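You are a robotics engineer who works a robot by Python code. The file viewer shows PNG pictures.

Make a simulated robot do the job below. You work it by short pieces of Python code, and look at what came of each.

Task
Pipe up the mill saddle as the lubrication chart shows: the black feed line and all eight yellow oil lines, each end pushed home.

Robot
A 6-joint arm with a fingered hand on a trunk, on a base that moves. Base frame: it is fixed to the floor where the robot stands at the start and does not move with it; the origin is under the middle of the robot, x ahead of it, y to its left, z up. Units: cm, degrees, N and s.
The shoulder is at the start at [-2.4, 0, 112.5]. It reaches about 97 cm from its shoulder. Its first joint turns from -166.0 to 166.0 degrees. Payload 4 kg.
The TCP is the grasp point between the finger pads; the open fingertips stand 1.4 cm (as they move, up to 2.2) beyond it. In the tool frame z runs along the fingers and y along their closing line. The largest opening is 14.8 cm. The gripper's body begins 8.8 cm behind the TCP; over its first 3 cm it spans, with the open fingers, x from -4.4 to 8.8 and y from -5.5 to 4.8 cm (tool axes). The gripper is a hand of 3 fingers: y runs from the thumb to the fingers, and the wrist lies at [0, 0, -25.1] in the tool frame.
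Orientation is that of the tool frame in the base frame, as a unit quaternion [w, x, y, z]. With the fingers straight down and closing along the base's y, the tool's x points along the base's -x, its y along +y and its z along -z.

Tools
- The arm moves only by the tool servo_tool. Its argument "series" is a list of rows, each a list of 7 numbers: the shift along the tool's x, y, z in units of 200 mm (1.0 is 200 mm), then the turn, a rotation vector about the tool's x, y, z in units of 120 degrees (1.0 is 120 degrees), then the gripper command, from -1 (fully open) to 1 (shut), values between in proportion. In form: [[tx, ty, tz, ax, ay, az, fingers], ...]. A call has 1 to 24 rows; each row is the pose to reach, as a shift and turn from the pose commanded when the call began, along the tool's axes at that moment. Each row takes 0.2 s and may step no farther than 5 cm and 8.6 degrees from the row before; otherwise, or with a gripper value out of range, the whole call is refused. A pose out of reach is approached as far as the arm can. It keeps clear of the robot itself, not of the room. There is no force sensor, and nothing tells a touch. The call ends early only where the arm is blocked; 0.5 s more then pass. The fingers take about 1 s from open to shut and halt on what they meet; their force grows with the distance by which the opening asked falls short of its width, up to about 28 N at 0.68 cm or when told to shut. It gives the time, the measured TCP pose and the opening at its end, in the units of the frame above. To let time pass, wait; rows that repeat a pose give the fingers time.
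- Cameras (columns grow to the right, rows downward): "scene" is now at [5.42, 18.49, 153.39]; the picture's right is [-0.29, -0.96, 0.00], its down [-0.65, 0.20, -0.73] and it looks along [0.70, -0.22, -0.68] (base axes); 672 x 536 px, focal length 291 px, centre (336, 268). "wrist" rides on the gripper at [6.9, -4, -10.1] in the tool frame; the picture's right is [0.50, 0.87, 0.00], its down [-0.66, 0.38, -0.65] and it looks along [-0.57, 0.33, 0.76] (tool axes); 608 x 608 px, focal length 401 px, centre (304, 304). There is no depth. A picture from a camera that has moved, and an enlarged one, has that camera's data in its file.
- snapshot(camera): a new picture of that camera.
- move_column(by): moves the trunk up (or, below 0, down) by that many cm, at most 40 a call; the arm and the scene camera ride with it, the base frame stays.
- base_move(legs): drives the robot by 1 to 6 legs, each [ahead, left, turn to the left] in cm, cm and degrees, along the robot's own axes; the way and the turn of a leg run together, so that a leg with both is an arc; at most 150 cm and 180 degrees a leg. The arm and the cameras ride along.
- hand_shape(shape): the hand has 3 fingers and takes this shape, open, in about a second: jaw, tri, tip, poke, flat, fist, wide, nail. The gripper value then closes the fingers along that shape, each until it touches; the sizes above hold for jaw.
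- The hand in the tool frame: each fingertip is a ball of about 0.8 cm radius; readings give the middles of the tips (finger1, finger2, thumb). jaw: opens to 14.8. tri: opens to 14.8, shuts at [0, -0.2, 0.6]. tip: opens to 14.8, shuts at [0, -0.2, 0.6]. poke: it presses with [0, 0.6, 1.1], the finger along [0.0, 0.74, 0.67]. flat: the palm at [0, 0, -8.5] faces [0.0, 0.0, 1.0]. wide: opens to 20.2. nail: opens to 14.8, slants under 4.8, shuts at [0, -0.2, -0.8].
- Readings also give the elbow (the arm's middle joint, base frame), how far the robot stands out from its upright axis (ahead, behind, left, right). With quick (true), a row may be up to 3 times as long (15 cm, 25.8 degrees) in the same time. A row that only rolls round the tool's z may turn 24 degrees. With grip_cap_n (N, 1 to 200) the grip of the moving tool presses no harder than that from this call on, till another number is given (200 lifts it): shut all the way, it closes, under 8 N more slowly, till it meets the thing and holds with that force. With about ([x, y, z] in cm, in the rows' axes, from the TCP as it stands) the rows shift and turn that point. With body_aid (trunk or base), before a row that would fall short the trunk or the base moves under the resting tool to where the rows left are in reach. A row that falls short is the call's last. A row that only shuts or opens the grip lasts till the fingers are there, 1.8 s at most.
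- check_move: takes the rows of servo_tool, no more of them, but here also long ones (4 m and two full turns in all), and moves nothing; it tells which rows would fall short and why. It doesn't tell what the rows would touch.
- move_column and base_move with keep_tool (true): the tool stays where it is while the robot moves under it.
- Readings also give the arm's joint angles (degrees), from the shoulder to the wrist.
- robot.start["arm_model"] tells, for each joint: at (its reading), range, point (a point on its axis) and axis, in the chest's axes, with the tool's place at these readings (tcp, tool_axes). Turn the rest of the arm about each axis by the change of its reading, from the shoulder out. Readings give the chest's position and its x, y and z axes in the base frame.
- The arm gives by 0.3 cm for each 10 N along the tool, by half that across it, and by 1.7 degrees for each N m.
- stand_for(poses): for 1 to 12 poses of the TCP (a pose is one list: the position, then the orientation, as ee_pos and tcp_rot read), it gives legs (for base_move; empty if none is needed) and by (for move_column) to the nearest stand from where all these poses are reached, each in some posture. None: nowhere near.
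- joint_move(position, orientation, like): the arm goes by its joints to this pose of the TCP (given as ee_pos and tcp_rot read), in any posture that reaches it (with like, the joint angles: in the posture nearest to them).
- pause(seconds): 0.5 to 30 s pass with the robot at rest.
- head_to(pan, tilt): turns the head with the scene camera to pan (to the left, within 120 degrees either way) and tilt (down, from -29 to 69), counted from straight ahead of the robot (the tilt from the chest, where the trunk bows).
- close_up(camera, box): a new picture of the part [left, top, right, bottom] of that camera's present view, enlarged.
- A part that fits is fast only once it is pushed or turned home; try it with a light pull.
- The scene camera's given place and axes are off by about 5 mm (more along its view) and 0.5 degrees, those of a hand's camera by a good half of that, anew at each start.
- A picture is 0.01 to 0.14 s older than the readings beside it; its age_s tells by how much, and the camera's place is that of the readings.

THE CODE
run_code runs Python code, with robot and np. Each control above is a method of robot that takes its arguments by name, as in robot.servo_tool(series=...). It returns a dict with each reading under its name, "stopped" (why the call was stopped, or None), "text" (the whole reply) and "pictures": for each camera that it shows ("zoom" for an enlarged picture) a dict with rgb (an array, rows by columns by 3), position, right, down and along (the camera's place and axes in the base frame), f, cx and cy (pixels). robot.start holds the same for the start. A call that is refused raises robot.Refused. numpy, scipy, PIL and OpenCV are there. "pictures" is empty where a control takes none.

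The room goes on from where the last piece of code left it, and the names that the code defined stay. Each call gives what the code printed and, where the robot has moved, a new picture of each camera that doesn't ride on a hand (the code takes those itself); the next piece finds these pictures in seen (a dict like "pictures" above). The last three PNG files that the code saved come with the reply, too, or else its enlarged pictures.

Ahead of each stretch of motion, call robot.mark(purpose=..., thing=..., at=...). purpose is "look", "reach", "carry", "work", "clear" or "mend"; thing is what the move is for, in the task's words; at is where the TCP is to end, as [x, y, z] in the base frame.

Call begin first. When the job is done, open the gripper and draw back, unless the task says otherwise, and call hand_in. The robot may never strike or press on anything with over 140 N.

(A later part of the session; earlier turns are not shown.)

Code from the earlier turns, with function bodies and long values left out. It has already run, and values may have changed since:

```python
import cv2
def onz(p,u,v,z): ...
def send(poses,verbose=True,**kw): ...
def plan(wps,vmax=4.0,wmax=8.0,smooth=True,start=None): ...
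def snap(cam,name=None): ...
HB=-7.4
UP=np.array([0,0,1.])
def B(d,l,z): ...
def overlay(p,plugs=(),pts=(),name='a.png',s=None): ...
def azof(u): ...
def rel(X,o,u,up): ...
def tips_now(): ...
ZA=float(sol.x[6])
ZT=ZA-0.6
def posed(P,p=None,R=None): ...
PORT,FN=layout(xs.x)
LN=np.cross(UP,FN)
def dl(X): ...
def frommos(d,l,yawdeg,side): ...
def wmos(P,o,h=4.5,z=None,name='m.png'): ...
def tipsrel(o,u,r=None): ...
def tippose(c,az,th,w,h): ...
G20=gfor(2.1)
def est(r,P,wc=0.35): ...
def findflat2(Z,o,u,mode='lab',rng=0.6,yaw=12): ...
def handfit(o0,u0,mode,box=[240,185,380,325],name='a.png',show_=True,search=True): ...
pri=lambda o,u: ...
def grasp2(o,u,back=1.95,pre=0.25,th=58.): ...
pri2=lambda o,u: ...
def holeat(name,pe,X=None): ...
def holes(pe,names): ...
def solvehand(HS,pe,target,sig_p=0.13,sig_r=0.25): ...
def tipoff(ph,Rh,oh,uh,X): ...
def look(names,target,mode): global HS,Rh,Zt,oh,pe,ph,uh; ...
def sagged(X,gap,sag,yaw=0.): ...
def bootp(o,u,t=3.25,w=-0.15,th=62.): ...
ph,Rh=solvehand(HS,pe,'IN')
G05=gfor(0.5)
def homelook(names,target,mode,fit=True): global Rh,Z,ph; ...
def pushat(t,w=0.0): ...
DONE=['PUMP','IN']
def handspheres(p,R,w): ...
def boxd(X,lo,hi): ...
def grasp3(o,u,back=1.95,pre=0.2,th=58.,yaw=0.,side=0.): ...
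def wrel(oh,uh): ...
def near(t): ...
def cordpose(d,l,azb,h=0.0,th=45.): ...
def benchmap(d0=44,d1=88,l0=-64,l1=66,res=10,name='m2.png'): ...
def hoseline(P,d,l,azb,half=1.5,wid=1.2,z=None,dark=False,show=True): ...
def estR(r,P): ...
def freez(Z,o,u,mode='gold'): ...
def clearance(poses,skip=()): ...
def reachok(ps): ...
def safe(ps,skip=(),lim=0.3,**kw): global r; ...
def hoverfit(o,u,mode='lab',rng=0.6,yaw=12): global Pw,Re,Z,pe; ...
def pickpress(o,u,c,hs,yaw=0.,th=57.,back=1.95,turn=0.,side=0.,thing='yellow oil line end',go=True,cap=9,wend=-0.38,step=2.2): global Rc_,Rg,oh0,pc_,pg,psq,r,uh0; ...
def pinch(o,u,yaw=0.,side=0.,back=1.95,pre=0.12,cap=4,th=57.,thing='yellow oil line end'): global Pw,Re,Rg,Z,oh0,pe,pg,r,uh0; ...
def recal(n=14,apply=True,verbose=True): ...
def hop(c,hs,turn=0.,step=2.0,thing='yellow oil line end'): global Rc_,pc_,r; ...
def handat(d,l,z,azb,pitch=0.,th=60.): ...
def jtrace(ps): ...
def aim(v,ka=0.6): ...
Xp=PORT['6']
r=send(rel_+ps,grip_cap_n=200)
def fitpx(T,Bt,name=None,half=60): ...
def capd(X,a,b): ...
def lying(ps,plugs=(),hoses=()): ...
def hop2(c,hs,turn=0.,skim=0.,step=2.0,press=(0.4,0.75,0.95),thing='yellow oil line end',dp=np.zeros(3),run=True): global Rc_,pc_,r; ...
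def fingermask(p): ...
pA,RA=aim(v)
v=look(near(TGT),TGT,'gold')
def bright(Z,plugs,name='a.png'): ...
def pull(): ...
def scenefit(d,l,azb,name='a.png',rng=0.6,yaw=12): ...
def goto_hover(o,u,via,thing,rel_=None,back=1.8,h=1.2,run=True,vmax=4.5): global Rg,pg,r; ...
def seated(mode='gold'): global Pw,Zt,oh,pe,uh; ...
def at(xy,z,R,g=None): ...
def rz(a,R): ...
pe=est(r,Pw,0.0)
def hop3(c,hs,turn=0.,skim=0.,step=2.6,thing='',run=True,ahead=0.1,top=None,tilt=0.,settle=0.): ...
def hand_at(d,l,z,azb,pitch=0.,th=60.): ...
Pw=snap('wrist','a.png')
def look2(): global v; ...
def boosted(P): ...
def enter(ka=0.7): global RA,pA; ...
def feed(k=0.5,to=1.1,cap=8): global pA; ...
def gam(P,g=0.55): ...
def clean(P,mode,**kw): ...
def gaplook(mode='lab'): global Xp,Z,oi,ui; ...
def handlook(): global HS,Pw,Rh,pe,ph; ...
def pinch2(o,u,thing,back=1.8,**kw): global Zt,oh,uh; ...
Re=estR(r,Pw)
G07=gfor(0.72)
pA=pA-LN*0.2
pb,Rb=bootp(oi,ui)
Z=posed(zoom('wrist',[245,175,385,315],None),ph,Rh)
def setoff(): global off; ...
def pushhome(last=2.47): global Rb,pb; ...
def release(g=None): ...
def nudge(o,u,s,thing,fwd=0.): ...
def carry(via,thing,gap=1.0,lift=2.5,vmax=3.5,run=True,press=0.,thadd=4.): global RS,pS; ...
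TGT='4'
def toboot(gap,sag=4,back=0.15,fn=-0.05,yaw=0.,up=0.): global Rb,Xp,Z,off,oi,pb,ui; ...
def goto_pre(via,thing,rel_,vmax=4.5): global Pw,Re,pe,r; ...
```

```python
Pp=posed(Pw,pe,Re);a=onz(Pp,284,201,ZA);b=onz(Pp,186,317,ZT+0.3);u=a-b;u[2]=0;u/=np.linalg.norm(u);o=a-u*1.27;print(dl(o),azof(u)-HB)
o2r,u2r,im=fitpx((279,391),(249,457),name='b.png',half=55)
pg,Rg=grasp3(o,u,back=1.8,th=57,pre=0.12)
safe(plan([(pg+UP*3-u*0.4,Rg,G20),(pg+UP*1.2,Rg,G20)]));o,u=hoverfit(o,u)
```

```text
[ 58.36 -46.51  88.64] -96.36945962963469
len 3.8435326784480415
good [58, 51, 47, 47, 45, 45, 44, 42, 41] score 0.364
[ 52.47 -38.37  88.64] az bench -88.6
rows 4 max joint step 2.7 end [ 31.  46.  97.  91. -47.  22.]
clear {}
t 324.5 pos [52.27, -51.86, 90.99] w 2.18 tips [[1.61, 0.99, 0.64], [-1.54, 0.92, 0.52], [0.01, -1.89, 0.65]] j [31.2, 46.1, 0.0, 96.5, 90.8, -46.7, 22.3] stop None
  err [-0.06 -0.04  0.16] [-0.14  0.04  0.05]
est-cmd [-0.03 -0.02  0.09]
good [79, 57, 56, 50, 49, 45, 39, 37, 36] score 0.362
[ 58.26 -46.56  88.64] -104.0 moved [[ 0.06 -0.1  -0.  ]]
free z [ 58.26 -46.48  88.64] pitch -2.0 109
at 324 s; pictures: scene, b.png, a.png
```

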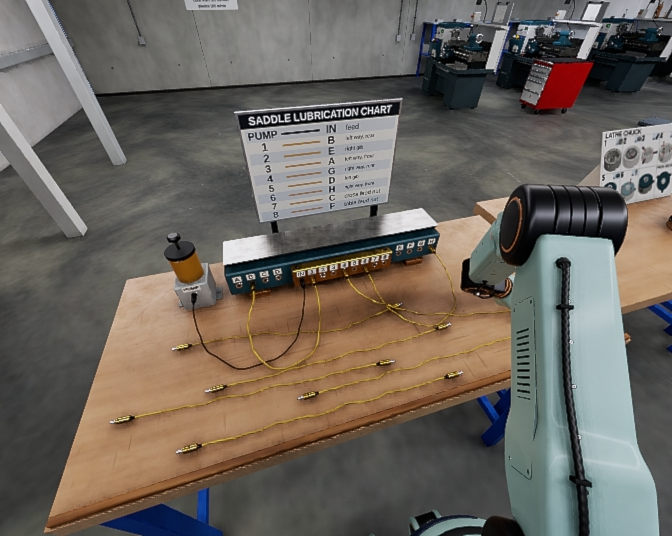

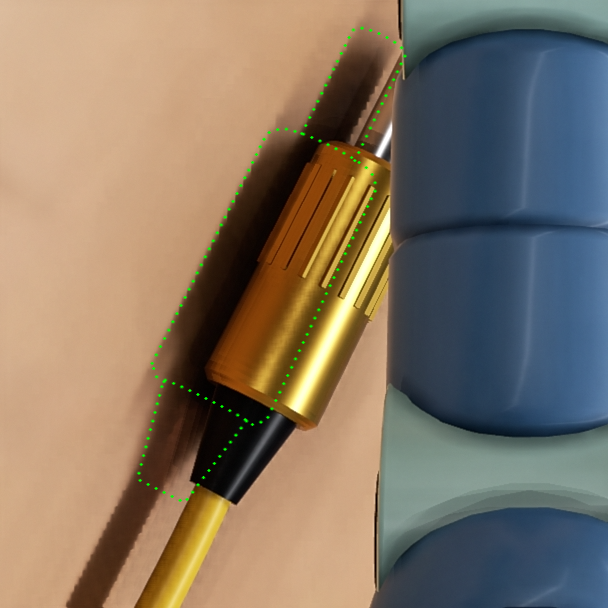

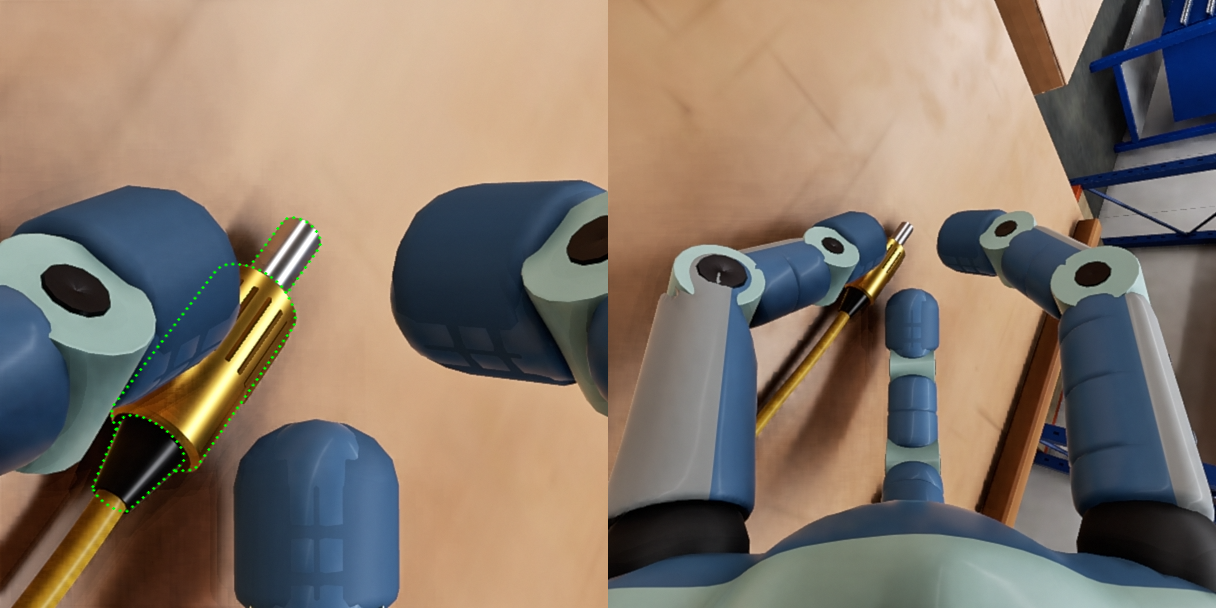

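```python
def upsampled(P,c,half,k=5):
    x0,y0=int(c[0]-half),int(c[1]-half);im=np.asarray(P['rgb']).astype(np.uint8)[y0:y0+2*half,x0:x0+2*half]
    q={kk:P[kk] for kk in('position','right','down','along')};q['rgb']=cv2.resize(im,None,fx=k,fy=k,interpolation=cv2.INTER_CUBIC);q['f']=P['f']*k;q['cx']=(P['cx']-x0)*k;q['cy']=(P['cy']-y0)*k;return q
a=onz(Pp,274.5,398,ZA);b=onz(Pp,247.3,458.9,ZA);u2r=(a-b)/np.linalg.norm(a-b);print(dl(a),np.linalg.norm(a-b),azof(u2r)-HB)
Zu=upsampled(Pp,(264,424),55);o2r,u2r=findflat2(Zu,a,u2r,'gold',0.3,6);print(dl(o2r),azof(u2r)-HB);overlay(Zu,[(o2r,u2r)],name='b.png')
u[2]=0;u/=np.linalg.norm(u);o[2]=ZA
pinch2(o,u,'other end of yellow oil line 4-G',back=1.75)
```

```text
[ 51.97 -38.54  88.64] 3.492301847662809 -86.43029619363075
good [75, 70, 67, 64, 62, 53, 42, 39, 36] score 0.322
[ 51.77 -38.6   88.64] -90.57991496687161
rows 5 max joint step 2.1 end [ 31.  48.  95.  93. -48.  22.]
clear {}
t 326.0 pos [52.4, -51.75, 89.7] w 1.49 tips [[0.68, 0.53, 0.32], [-1.12, 0.86, 0.41], [0.0, -1.24, 0.5]] j [30.8, 48.2, 0.0, 94.6, 92.3, -47.7, 22.6] stop None
  err [0.1  0.09 0.14] [-0.13 -0.03  0.22]
lag [0.12 0.   0.12] tips [[-1.08, 0.14, 1.68], [-1.78, -1.09, 0.28], [-1.82, 1.29, 0.28]] half 1.19 R1 0.96 swivel 0.1
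s0 0.03 th,yaw,back,w,s [58.84 -1.09  1.85  0.15  0.04] {'good': 85, 'spigot': 29, 'of': 95} [85, 85, 78, 66, 59, 58]
tips rel plug [[-1.13, 0.06, 1.69], [-1.81, -1.17, 0.28], [-1.8, 1.2, 0.25]]
width 1.49
at 326 s; pictures: scene, b.png, a.png
```

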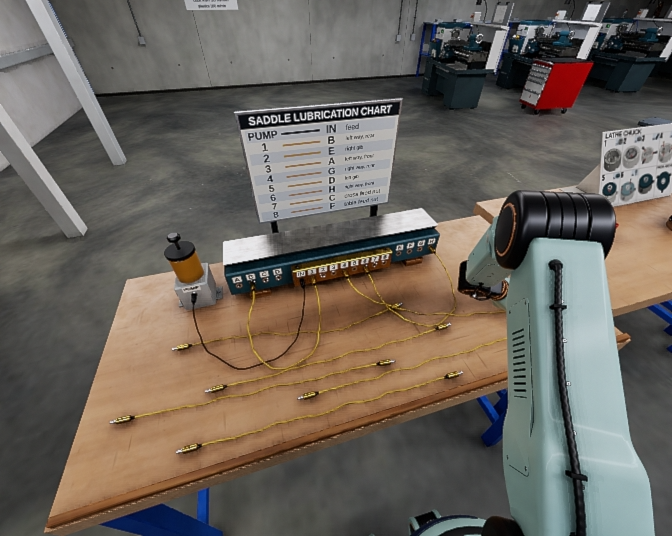

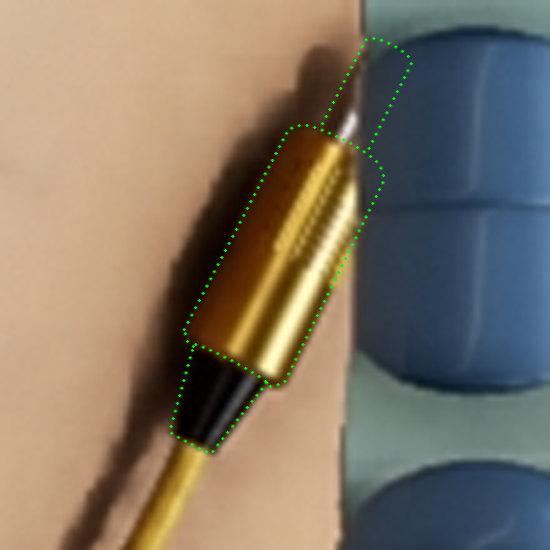

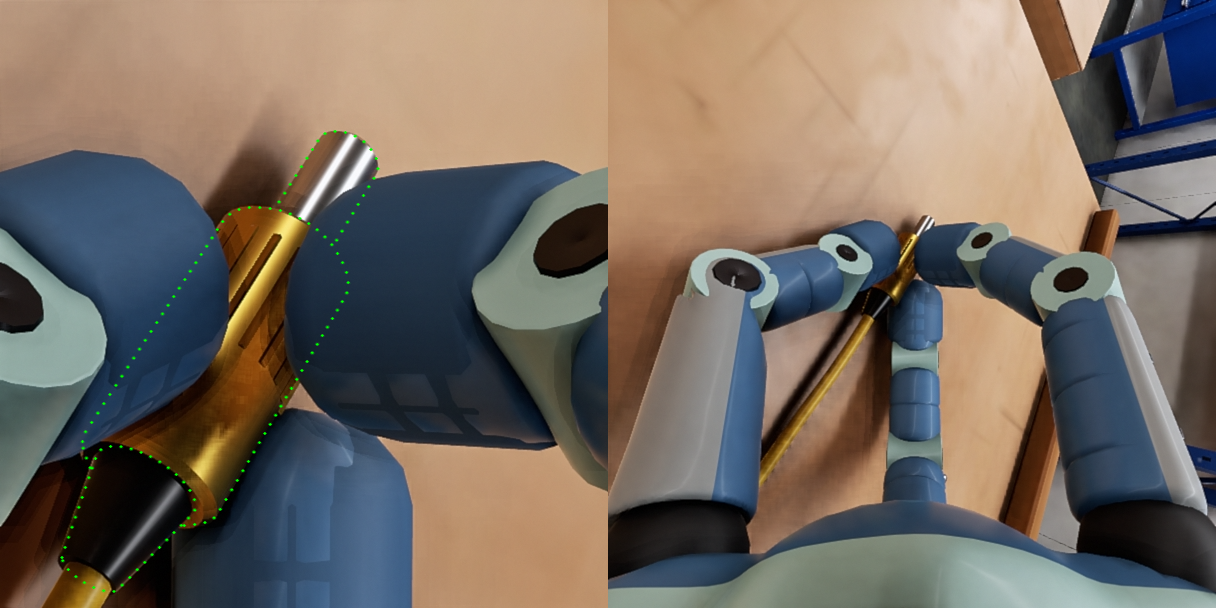

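```python
hop3(B(51.82,-37.35,ZA),1.2,turn=-8,step=3.6,ahead=0,settle=0.05,thing='other end of yellow oil line 4-G');seated();print('width',r['width'])
```

```text
[[0.0, 0.58], [0.0, 1.28], [0.7, 2.03], [3.99, 2.55], [7.85, 2.55], [9.98, 2.55], [9.98, 2.05], [9.98, 1.62], [9.98, 1.35]]
rows 9 max joint step 5.5 end [ 26.  41. 110.  97. -53.  33.]
clear {}
t 328.3 pos [46.49, -43.6, 90.35] w 1.24 tips [[0.97, 0.56, 0.5], [-1.21, 0.81, 0.61], [0.0, -1.24, 0.5]] j [26.2, 41.8, 0.0, 109.4, 96.8, -53.4, 33.6] stop None
  err [-0.09  0.07  0.07] [-0.47 -0.23 -0.21]
lag [-0.05  0.06  0.05]
s0 0.09 th,yaw,back,w,s [58.11 -1.36  2.06 -0.22  0.1 ] {'good': 85, 'spigot': 31, 'of': 95} [85, 77, 76, 68, 62, 59]
tips rel plug [[-1.08, 0.02, 1.39], [-1.95, -1.23, -0.21], [-1.99, 1.24, -0.14]]
width 1.24
at 328 s; pictures: scene, a.png
```

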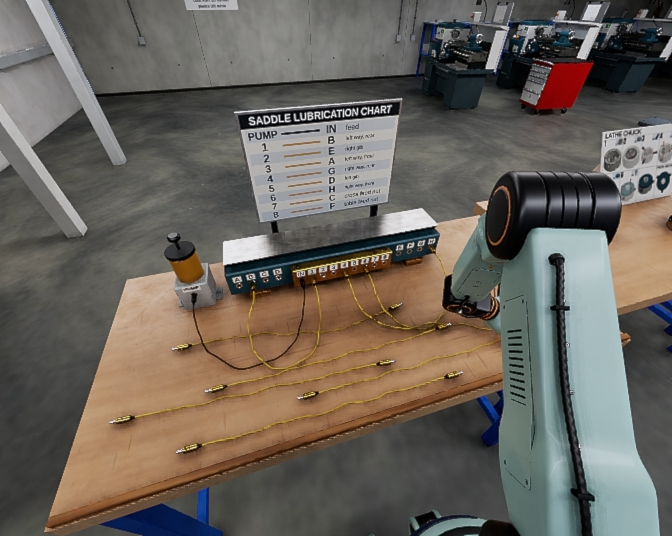

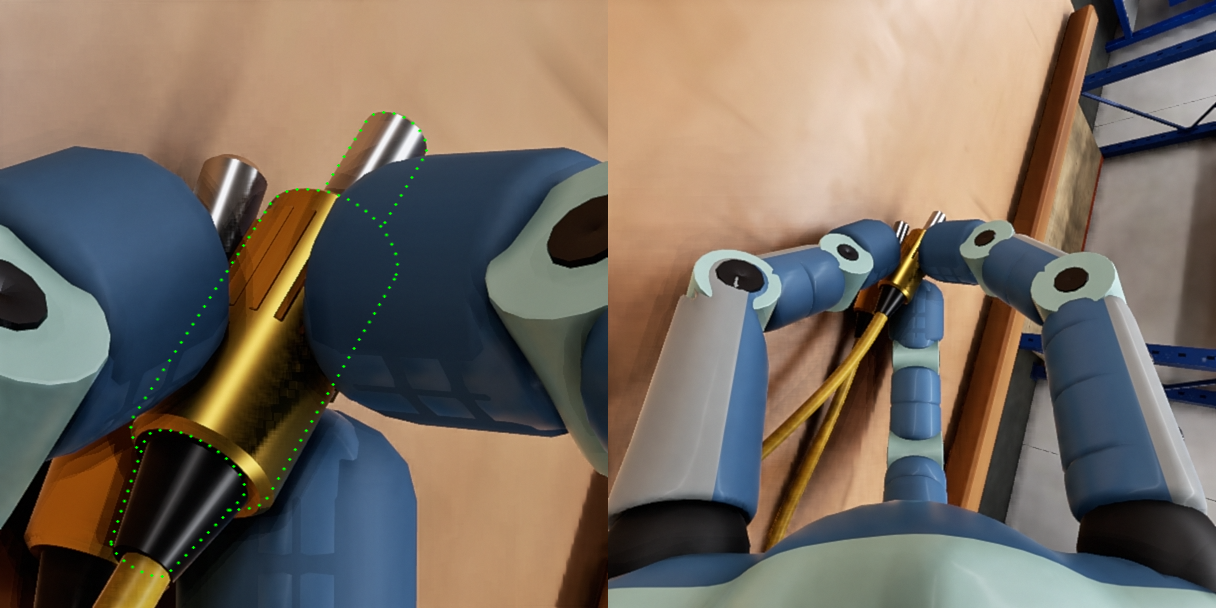

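```python
TGT='G'
carry([handat(57,-34,96,-76),handat(66,-28,98,-38),handat(73,-24.8,97.5,-12)],'yellow oil line 4-G, end to port G',press=0.2,thadd=8)
```

```text
[[26.0, 42.0, 109.0, 97.0, -53.0, 34.0], [26.0, 36.0, 113.0, 93.0, -52.0, 32.0], [25.0, 30.0, 123.0, 69.0, -48.0, 40.0], [26.0, 26.0, 129.0, 43.0, -44.0, 48.0], [29.0, 24.0, 129.0, 13.0, -40.0, 59.0], [33.0, 28.0, 122.0, -21.0, -39.0, 74.0], [35.0, 40.0, 109.0, -44.0, -49.0, 82.0]] 11.5
rows 20 max joint step 11.5 end [ 33.  44. 103. -43. -46.  83.]
clear {'plugH': (1.66, 19, 13), 'saddle': (2.65, 19, 0)}
t 332.8 pos [77.09, -33.95, 94.44] w 1.16 tips [[0.87, 0.51, 0.45], [-1.09, 0.84, 0.59], [0.08, -1.27, 0.66]] j [32.4, 43.8, 0.0, 102.8, -42.3, -46.6, 82.7] stop None
  err [ 0.01  0.1  -0.05] [-0.23 -0.11 -0.21]
[('F', np.float64(1.0)), ('G', np.float64(1.01))]
dp [ 0.02  0.14 -0.06] dr [-0.03  0.02  0.06] res [-0.1, 0.0, 0.0, -0.1]
s0 0.06 th,yaw,back,w,s [70.13 -0.63  2.   -0.43  0.07] {'good': 88, 'spigot': 21, 'of': 96} [88, 69, 67, 61, 60, 35]
tip: depth -0.99 left 0.15 up -0.12 yaw -0.7 pitch -4.0
lag [ 0.05  0.16 -0.1 ] width 1.16
at 333 s; pictures: scene, a.png
```

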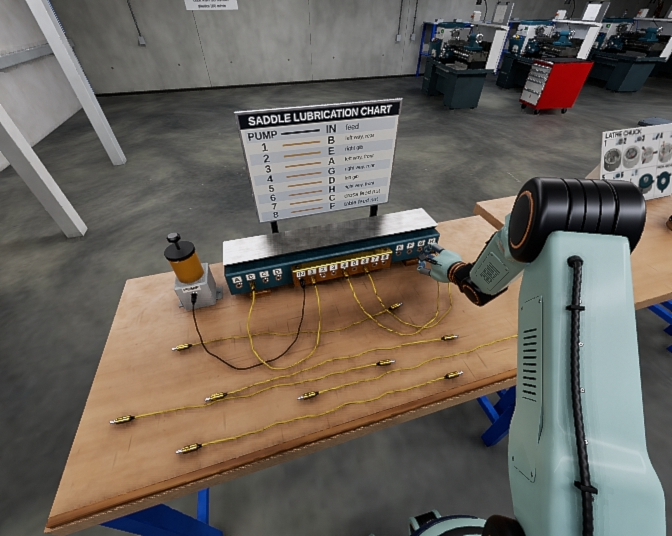

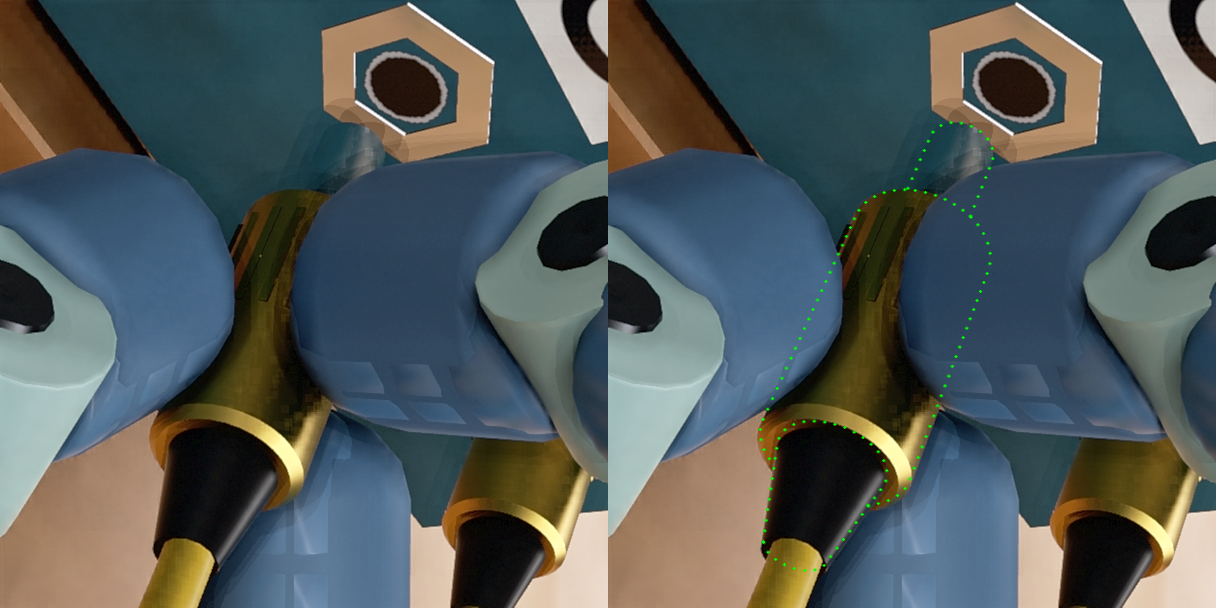

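```python
enter(ka=0.9);benchmap()
```

```text
rows 3 max joint step 4.5 end [ 32.  46. 100. -41. -50.  82.]
clear {'saddle': (1.45, 2, 0), 'plugH': (0.78, 2, 14)}
t 333.9 pos [78.31, -34.4, 94.46] w 1.12 tips [[1.0, 0.49, 0.42], [-1.13, 0.72, 0.62], [-0.01, -1.32, 0.54]] j [32.5, 46.5, 0.0, 100.2, -41.6, -50.2, 82.2] stop None
  err [ 0.01 -0.    0.07] [-0.   -0.15 -0.01]
[('E', np.float64(1.0)), ('F', np.float64(1.0))]
dp [0.04 0.16 0.01] dr [ 0.04 -0.01  0.  ] res [0.1, -0.1, -0.1, -0.0]
s0 -0.04 th,yaw,back,w,s [75.35 -0.71  1.84 -0.5  -0.05] {'good': 81, 'spigot': 20, 'of': 94} [81, 79, 72, 72, 70, 66]
tip: depth 0.16 left 0.03 up -0.10 yaw -0.0 pitch -5.6
lag [0.03 0.08 0.02] width 1.12
at 334 s; pictures: scene, a.png, m2.png
```

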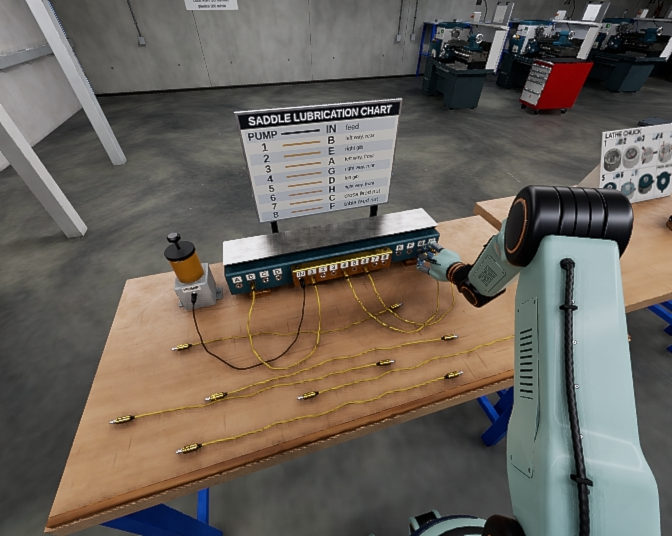

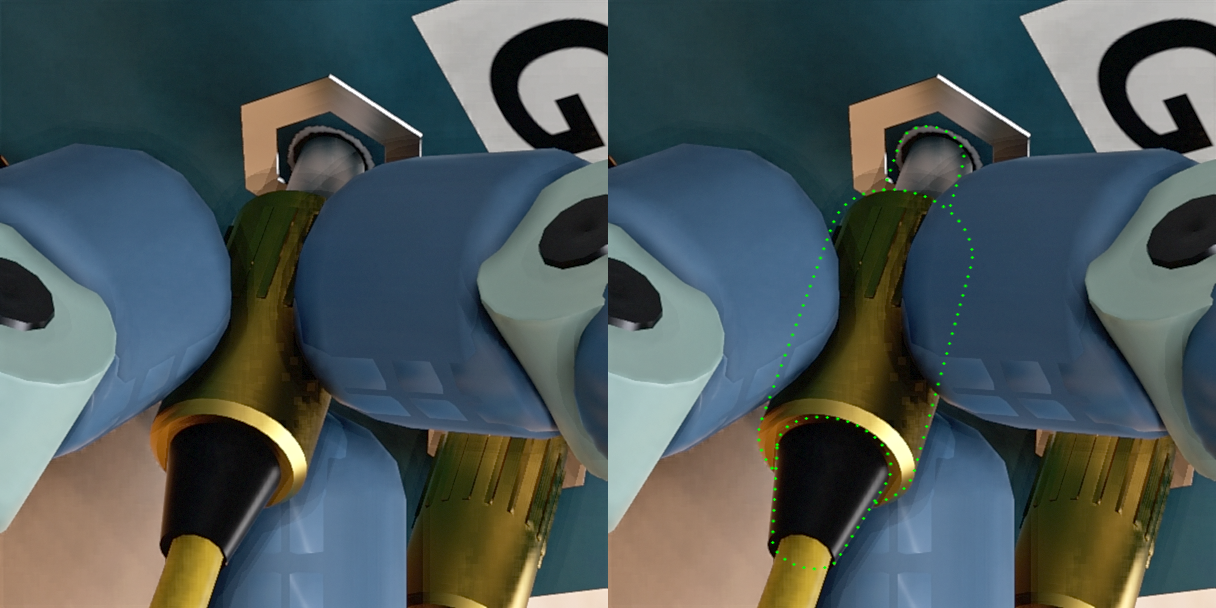

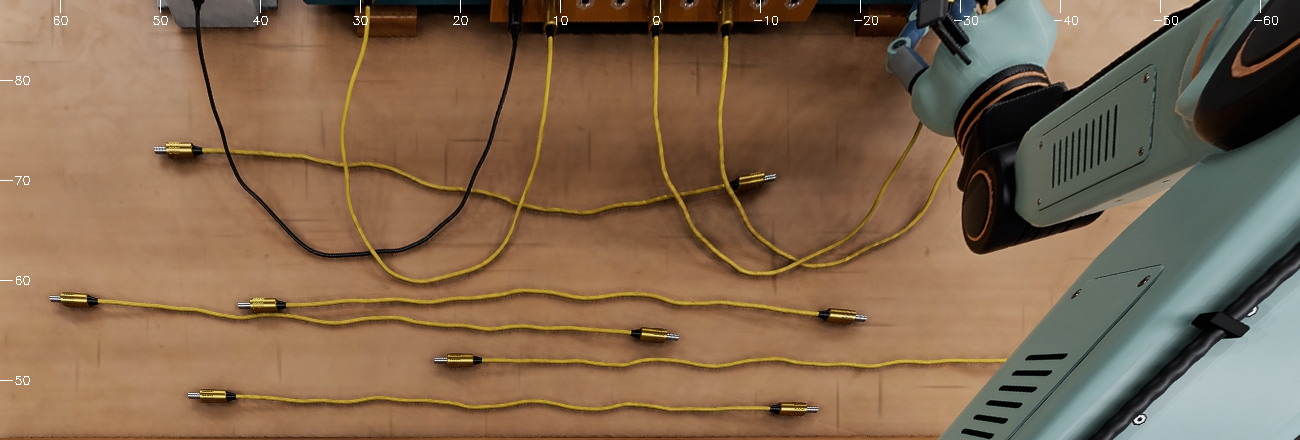

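```python
def feed2(kz=0.7,to=0.95):
    global pA
    t=rel(ph+Rh.apply(tips_now()),PORT[TGT],FN,UP);print('tips rel port',t.round(2).tolist())
    dz=np.clip(np.radians(v[4])*2.6*kz,-0.2,0.2);dy=np.clip(np.radians(v[3])*2.6*kz,-0.15,0.15);pA=pA+UP*dz+LN*dy;print('shift',round(dy,2),round(dz,2))
    safe([(pA+FN*0.45,RA,G07),(pA+FN*0.7,RA,G07),(pA+FN*to,RA,G07)],lim=-0.5,grip_cap_n=9);handlook();gaplook()
feed2(kz=0.5)
```

```text
tips rel port [[-2.42, 0.08, 1.47], [-2.87, -1.18, -0.23], [-2.87, 1.24, -0.23]]
shift -0.0 -0.13
rows 3 max joint step 0.5 end [ 32.  47.  99. -41. -49.  83.]
clear {'saddle': (0.86, 2, 0), 'plugH': (0.51, 2, 15), 'table': (2.86, 2, 0)}
t 335.0 pos [78.68, -34.41, 94.34] w 1.02 tips [[0.79, 0.34, 0.33], [-1.13, 0.72, 0.62], [-0.02, -1.34, 0.56]] j [32.1, 46.8, 0.0, 99.4, -41.3, -49.8, 82.3] stop None
  err [-0.27  0.07  0.08] [-0.   -0.15 -0.01]
dp [0.03 0.15 0.04] dr [ 0.05 -0.02 -0.01] res [0.0, -0.1, -0.1, 0.0]
['E', 'F'] lag [-0.18  0.14  0.13] width 1.02
gap 0.76 sag -4.4 yaw -2.5 {'n': 168, 'good': 39, 'rms': 0.005469468049936729} 0.225
tips [[-1.45, 0.01, 1.11], [-1.63, -1.25, -0.4], [-1.72, 1.07, -0.41]]
at 335 s; pictures: scene, a.png
```

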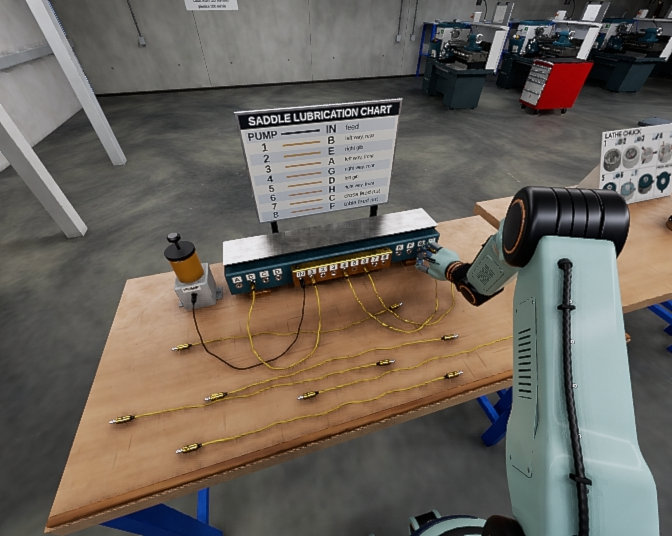

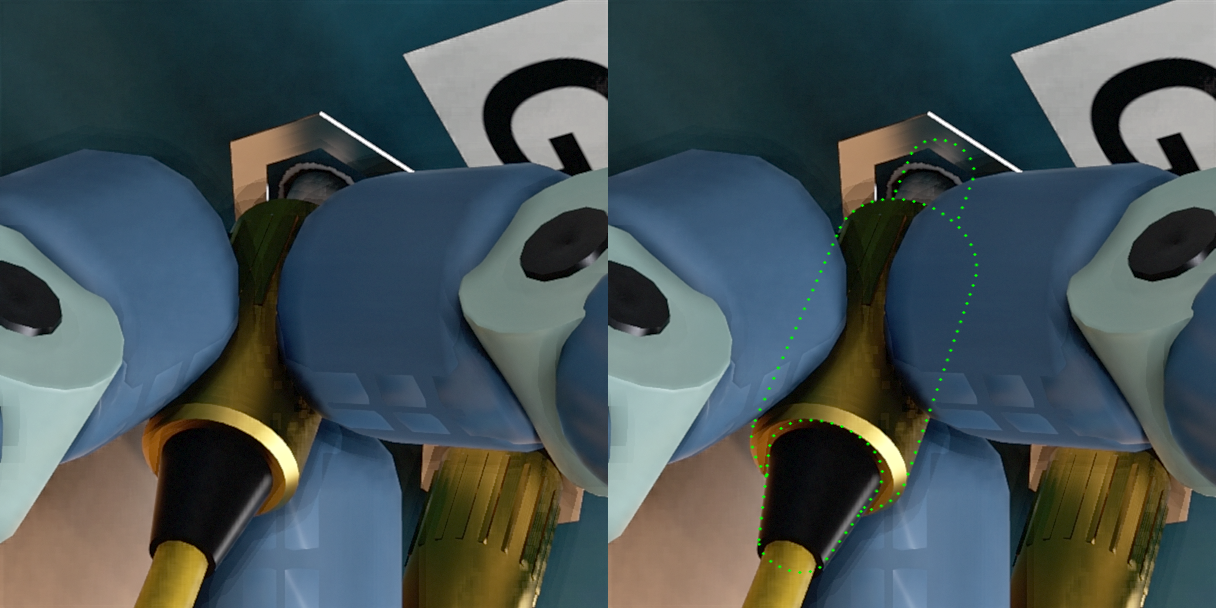

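```python
toboot(0.76,2,back=0.2,fn=0.03,up=0.08)
```

```text
rows 3 max joint step 4.5 end [ 33.  43. 100. -50. -41.  89.]
clear {'saddle': (0.86, 0, 0), 'table': (2.86, 0, 0), 'plugH': (0.39, 0, 14)}
t 336.1 pos [77.23, -33.98, 94.35] w 1.89 tips [[1.51, 0.87, 0.6], [-1.63, 0.89, 0.63], [0.03, -1.69, 0.63]] j [32.6, 43.1, 0.0, 100.6, -49.1, -41.5, 88.5] stop None
  err [-0.03  0.27  0.09] [-0.03 -0.12 -0.02]
dp [0.06 0.14 0.02] dr [ 0.01 -0.01  0.02] res [-0.0, -0.1]
['F'] lag [0.09 0.32 0.03] width 1.89
gap 0.80 sag -1.2 yaw -4.9 {'n': 171, 'good': 93, 'rms': 0.0056147357163021955} 0.451
at 336 s; pictures: scene, a.png
```

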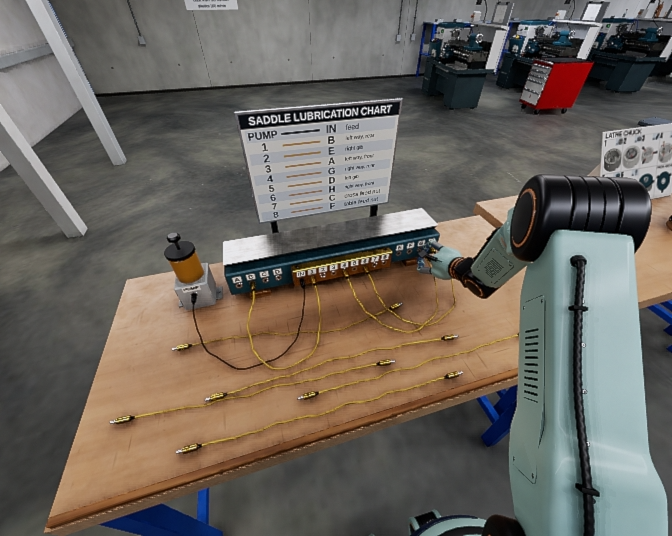

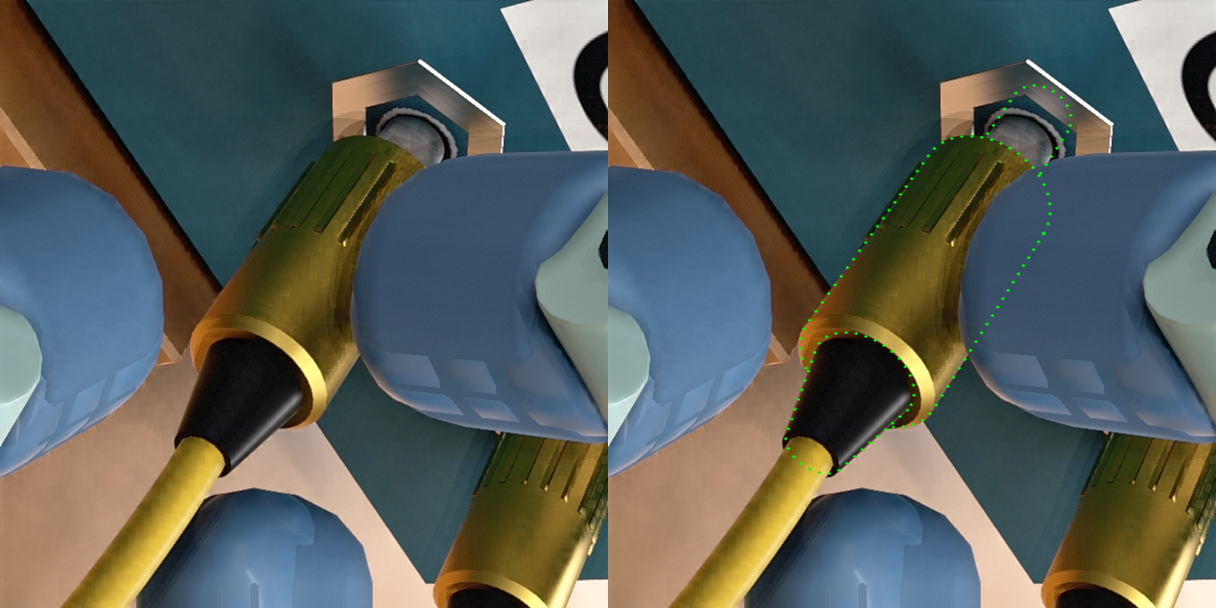

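```python
pushhome(last=2.33)
```

```text
rows 8 max joint step 1.0 end [ 32.  44.  97. -51. -39.  91.]
clear {'saddle': (0.86, 7, 0), 'plugH': (0.52, 7, 15), 'table': (2.86, 7, 0)}
t 338.5 pos [78.3, -34.41, 94.59] w 0.87 tips [[0.52, 0.27, 0.47], [-0.91, 0.33, 0.37], [-0.03, -1.04, 0.53]] j [32.1, 43.6, 0.0, 98.0, -50.6, -39.7, 90.8] stop None
  err [-0.59  0.13  0.12] [-0.11  0.15  0.02]
dp [-0.02  0.09 -0.07] dr [-0.02  0.02  0.03] res [-0.0, 0.0, -0.0, -0.0]
['E', 'F'] lag [-0.59  0.12  0.15] tips [[-2.61, -0.02, 1.1], [-3.12, -0.79, 0.1], [-3.03, 0.83, 0.1]]
at 338 s; pictures: scene, a.png
```

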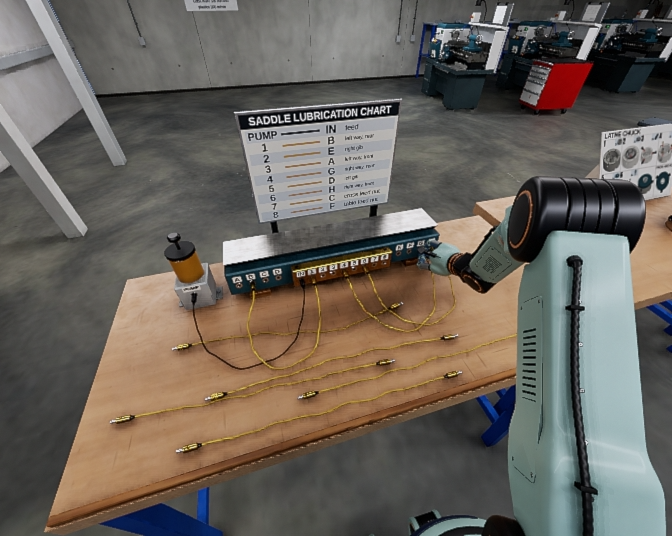

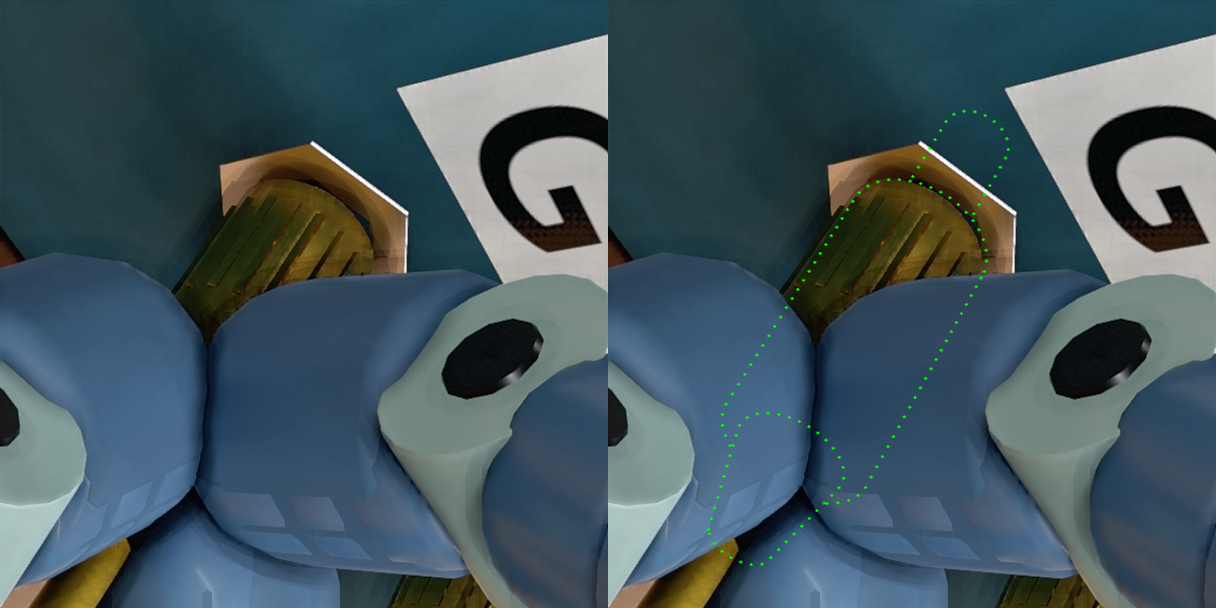

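```python
safe([(pushat(2.08,-0.1),Rb,G05)],lim=-0.5);homelook(near(TGT),TGT,'gold');bright(Z,[(Xp,FN)])
```

```text
rows 1 max joint step 1.8 end [ 32.  45.  96. -51. -39.  91.]
clear {'saddle': (0.61, 0, 0), 'table': (2.61, 0, 0), 'plugH': (0.38, 0, 15)}
t 338.8 pos [78.35, -34.42, 94.65] w 0.9 tips [[0.52, 0.27, 0.47], [-0.91, 0.33, 0.37], [-0.03, -1.04, 0.53]] j [32.1, 43.8, 0.0, 97.6, -50.9, -39.5, 91.1] stop None
  err [-0.78  0.15  0.22] [-0.11  0.15  0.02]
dp [ 0.01  0.16 -0.04] dr [-0.    0.01  0.03] res [-0.0, -0.1]
['F'] lag [-0.86  0.09  0.25] tips [[-2.57, -0.11, 1.2], [-3.19, -0.79, 0.1], [-3.1, 0.83, 0.2]]
at 339 s; pictures: scene, a.png
```

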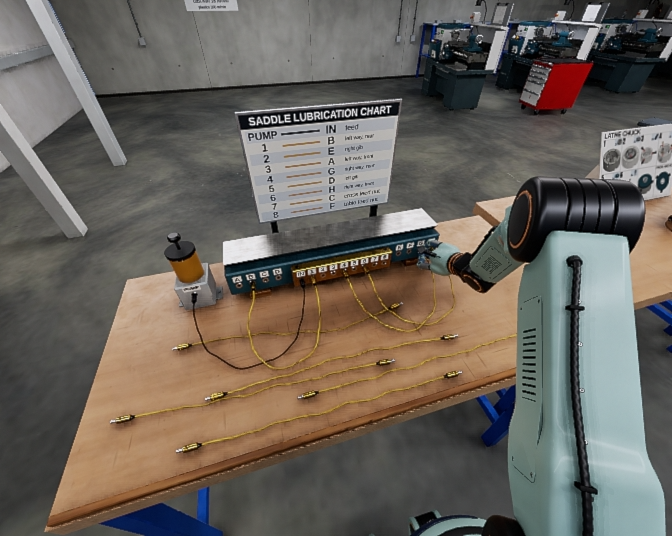

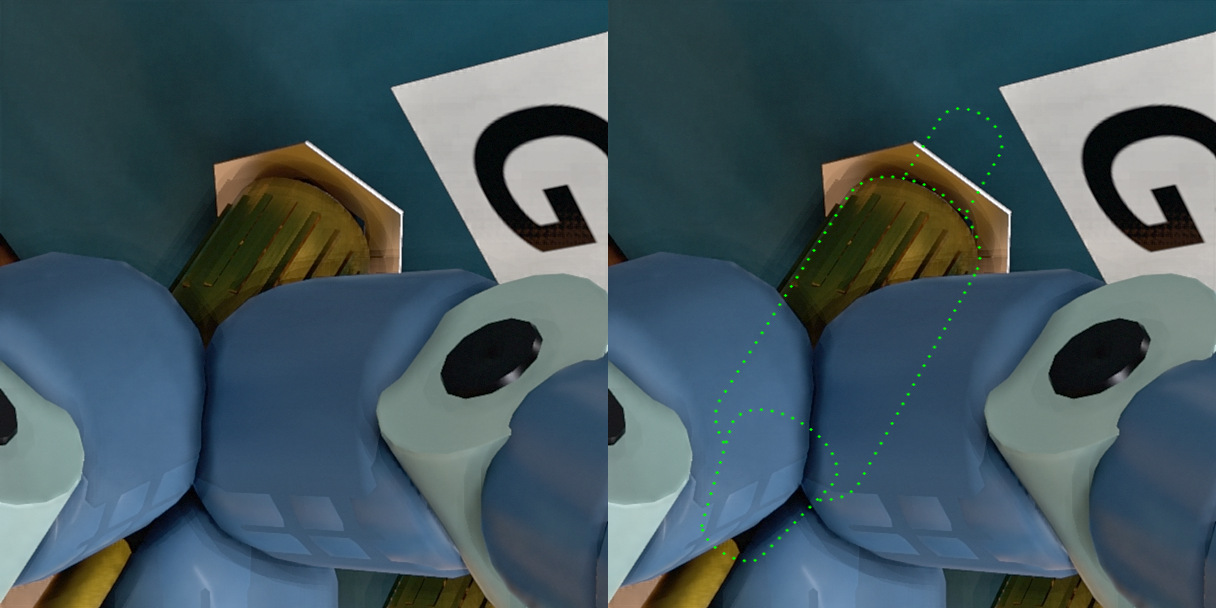

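```python
pull();DONE.append('G')
o,u,Zs=scenefit(56.3,-19.3,-95,name='b.png');o1r,u1r,_=scenefit(47.1,-14.5,-92,name='c.png')
H2=[tuple(dl(hoseline(Zs,51.8,l,-90,half=1.5,wid=1.2)[0])[:2]) for l in (-21,-17,-13)]
pg,Rg=grasp3(o,u,back=1.75,th=57,pre=0.0);lying([(pg,Rg,G20)],plugs=[(o1r,u1r)],hoses=[H2,[(64,-23),(62.3,-19),(61.3,-15.5),(60.7,-10)]])
```

```text
rows 3 max joint step 0.7 end [ 32.  44.  99. -50. -40.  90.]
clear {'saddle': (1.58, 0, 0), 'plugH': (0.94, 0, 14)}
t 339.9 pos [77.8, -34.34, 94.59] w 0.69 tips [[0.52, 0.27, 0.47], [-0.74, 0.38, 0.51], [0.0, -0.94, 0.34]] j [32.5, 43.2, 0.0, 99.4, -49.9, -40.9, 89.6] stop None
  err [0.22 0.03 0.06] [-0.15 -0.23  0.21]
dp [0.08 0.12 0.06] dr [ 0.02 -0.02  0.01] res [0.0, -0.1]
['F'] lag [0.28 0.15 0.11] tips [[-3.04, -0.05, 1.16], [-3.46, -0.71, 0.26], [-3.55, 0.79, 0.26]]
good [91, 91, 89, 45, 37, 30, 28, 24, 20] score 0.684
[ 56.17 -19.02  88.64] az bench -95.3
good [93, 88, 72, 64, 42, 35, 27, 24, 20] score 0.508
[ 47.   -14.2   88.65] az bench -91.2
hose: n 31 range [-1.5  1.5] off -0.28 slope 2.3 width 0.44 rms 0.051
  at [ 51.52 -21.    88.27] az -95.1
hose: n 31 range [-1.5  1.5] off -0.15 slope 0.5 width 0.44 rms 0.017
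  at [ 51.65 -17.    88.27] az -96.9
hose: n 31 range [-1.5  1.5] off 0.17 slope -9.6 width 0.46 rms 0.020
  at [ 51.97 -13.    88.27] az -107.0
lying {'plug0': (4.15, 0, 19), 'hose0': (0.58, 0, 18), 'hose1': (0.41, 0, 30)}
at 340 s; pictures: scene, a.png, b.png, c.png
```

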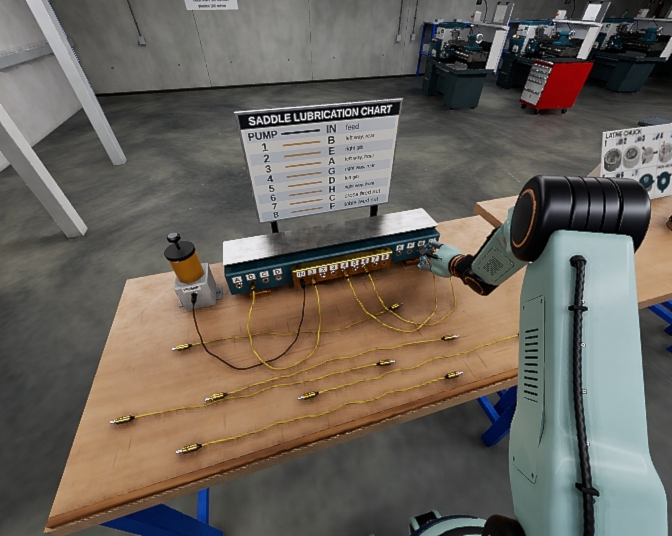

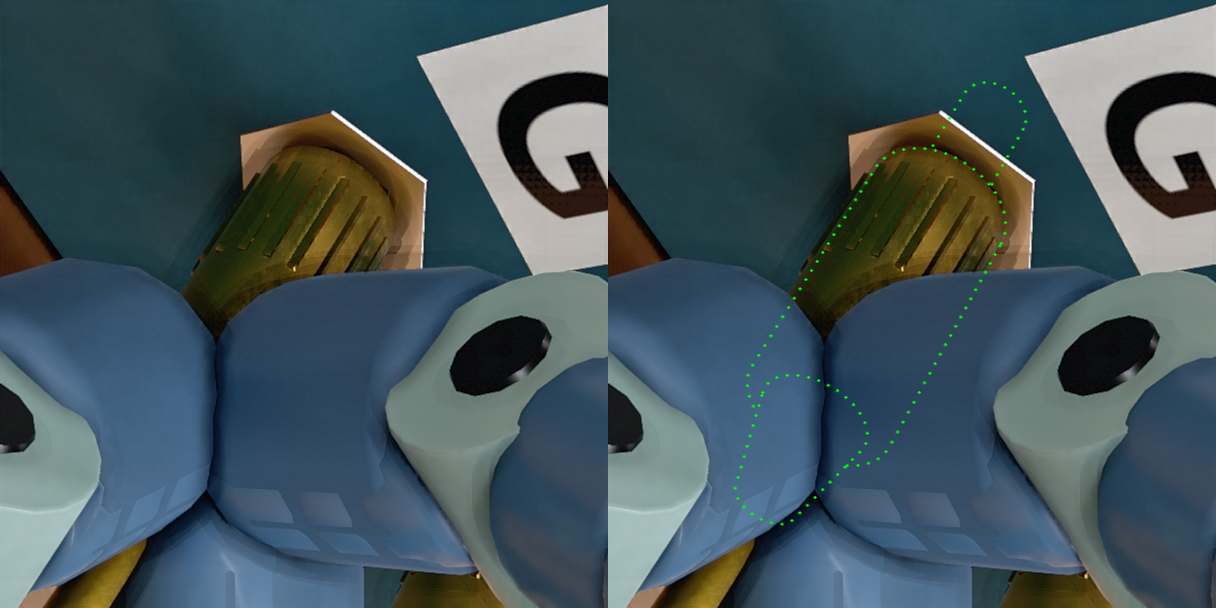

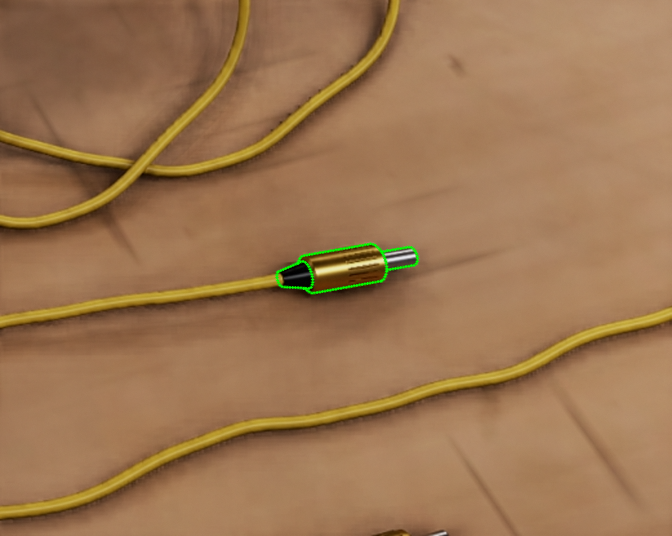

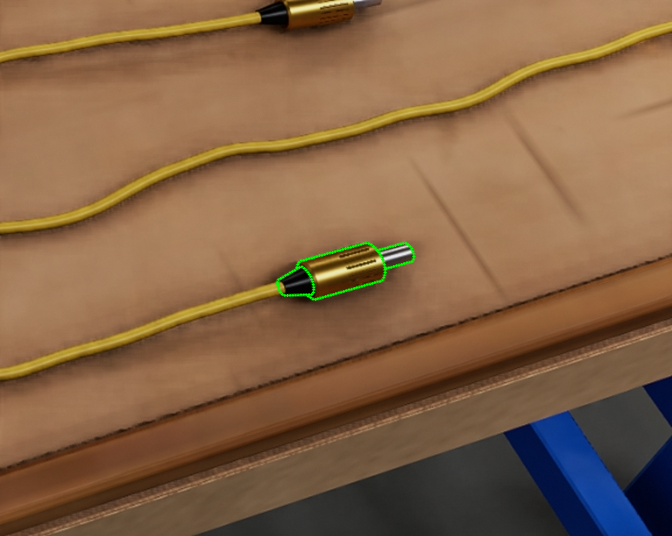

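```python
goto_hover(o,u,[handat(72,-22,100,-22),handat(61,-18,97,-72)],'yellow oil line 5-D, first end',release(),back=1.75)
o,u=hoverfit(o,u)
```

```text
[[32.0, 43.0, 99.0, -50.0, -41.0, 90.0], [34.0, 39.0, 103.0, -52.0, -41.0, 92.0], [28.0, 26.0, 122.0, -16.0, -36.0, 72.0], [16.0, 22.0, 130.0, 33.0, -41.0, 49.0], [5.0, 24.0, 129.0, 72.0, -51.0, 39.0], [-0.0, 30.0, 122.0, 99.0, -59.0, 36.0], [0.0, 37.0, 118.0, 106.0, -60.0, 40.0]] 17.0
rows 18 max joint step 17.0 end [  0.  37. 118. 106. -60.  40.]
clear {'plugH': (2.54, 0, 12), 'plugG': (2.17, 0, 24)}
t 344.6 pos [53.84, -24.12, 90.78] w 2.04 tips [[1.56, 0.93, 0.59], [-1.61, 1.01, 0.4], [0.03, -1.88, 0.63]] j [0.1, 37.6, 0.0, 117.6, 106.3, -60.6, 40.3] stop None
  err [ 0.19  0.2  -0.05] [-0.23 -0.02 -0.37]
est-cmd [ 0.08  0.13 -0.01]
good [85, 62, 54, 54, 51, 47, 47, 45, 42] score 0.377
[ 55.89 -18.95  88.65] -103.4 moved [[-0.04 -0.29  0.  ]]
free z [ 55.97 -18.86  88.76] pitch -2.3 111
at 345 s; pictures: scene, a.png
```

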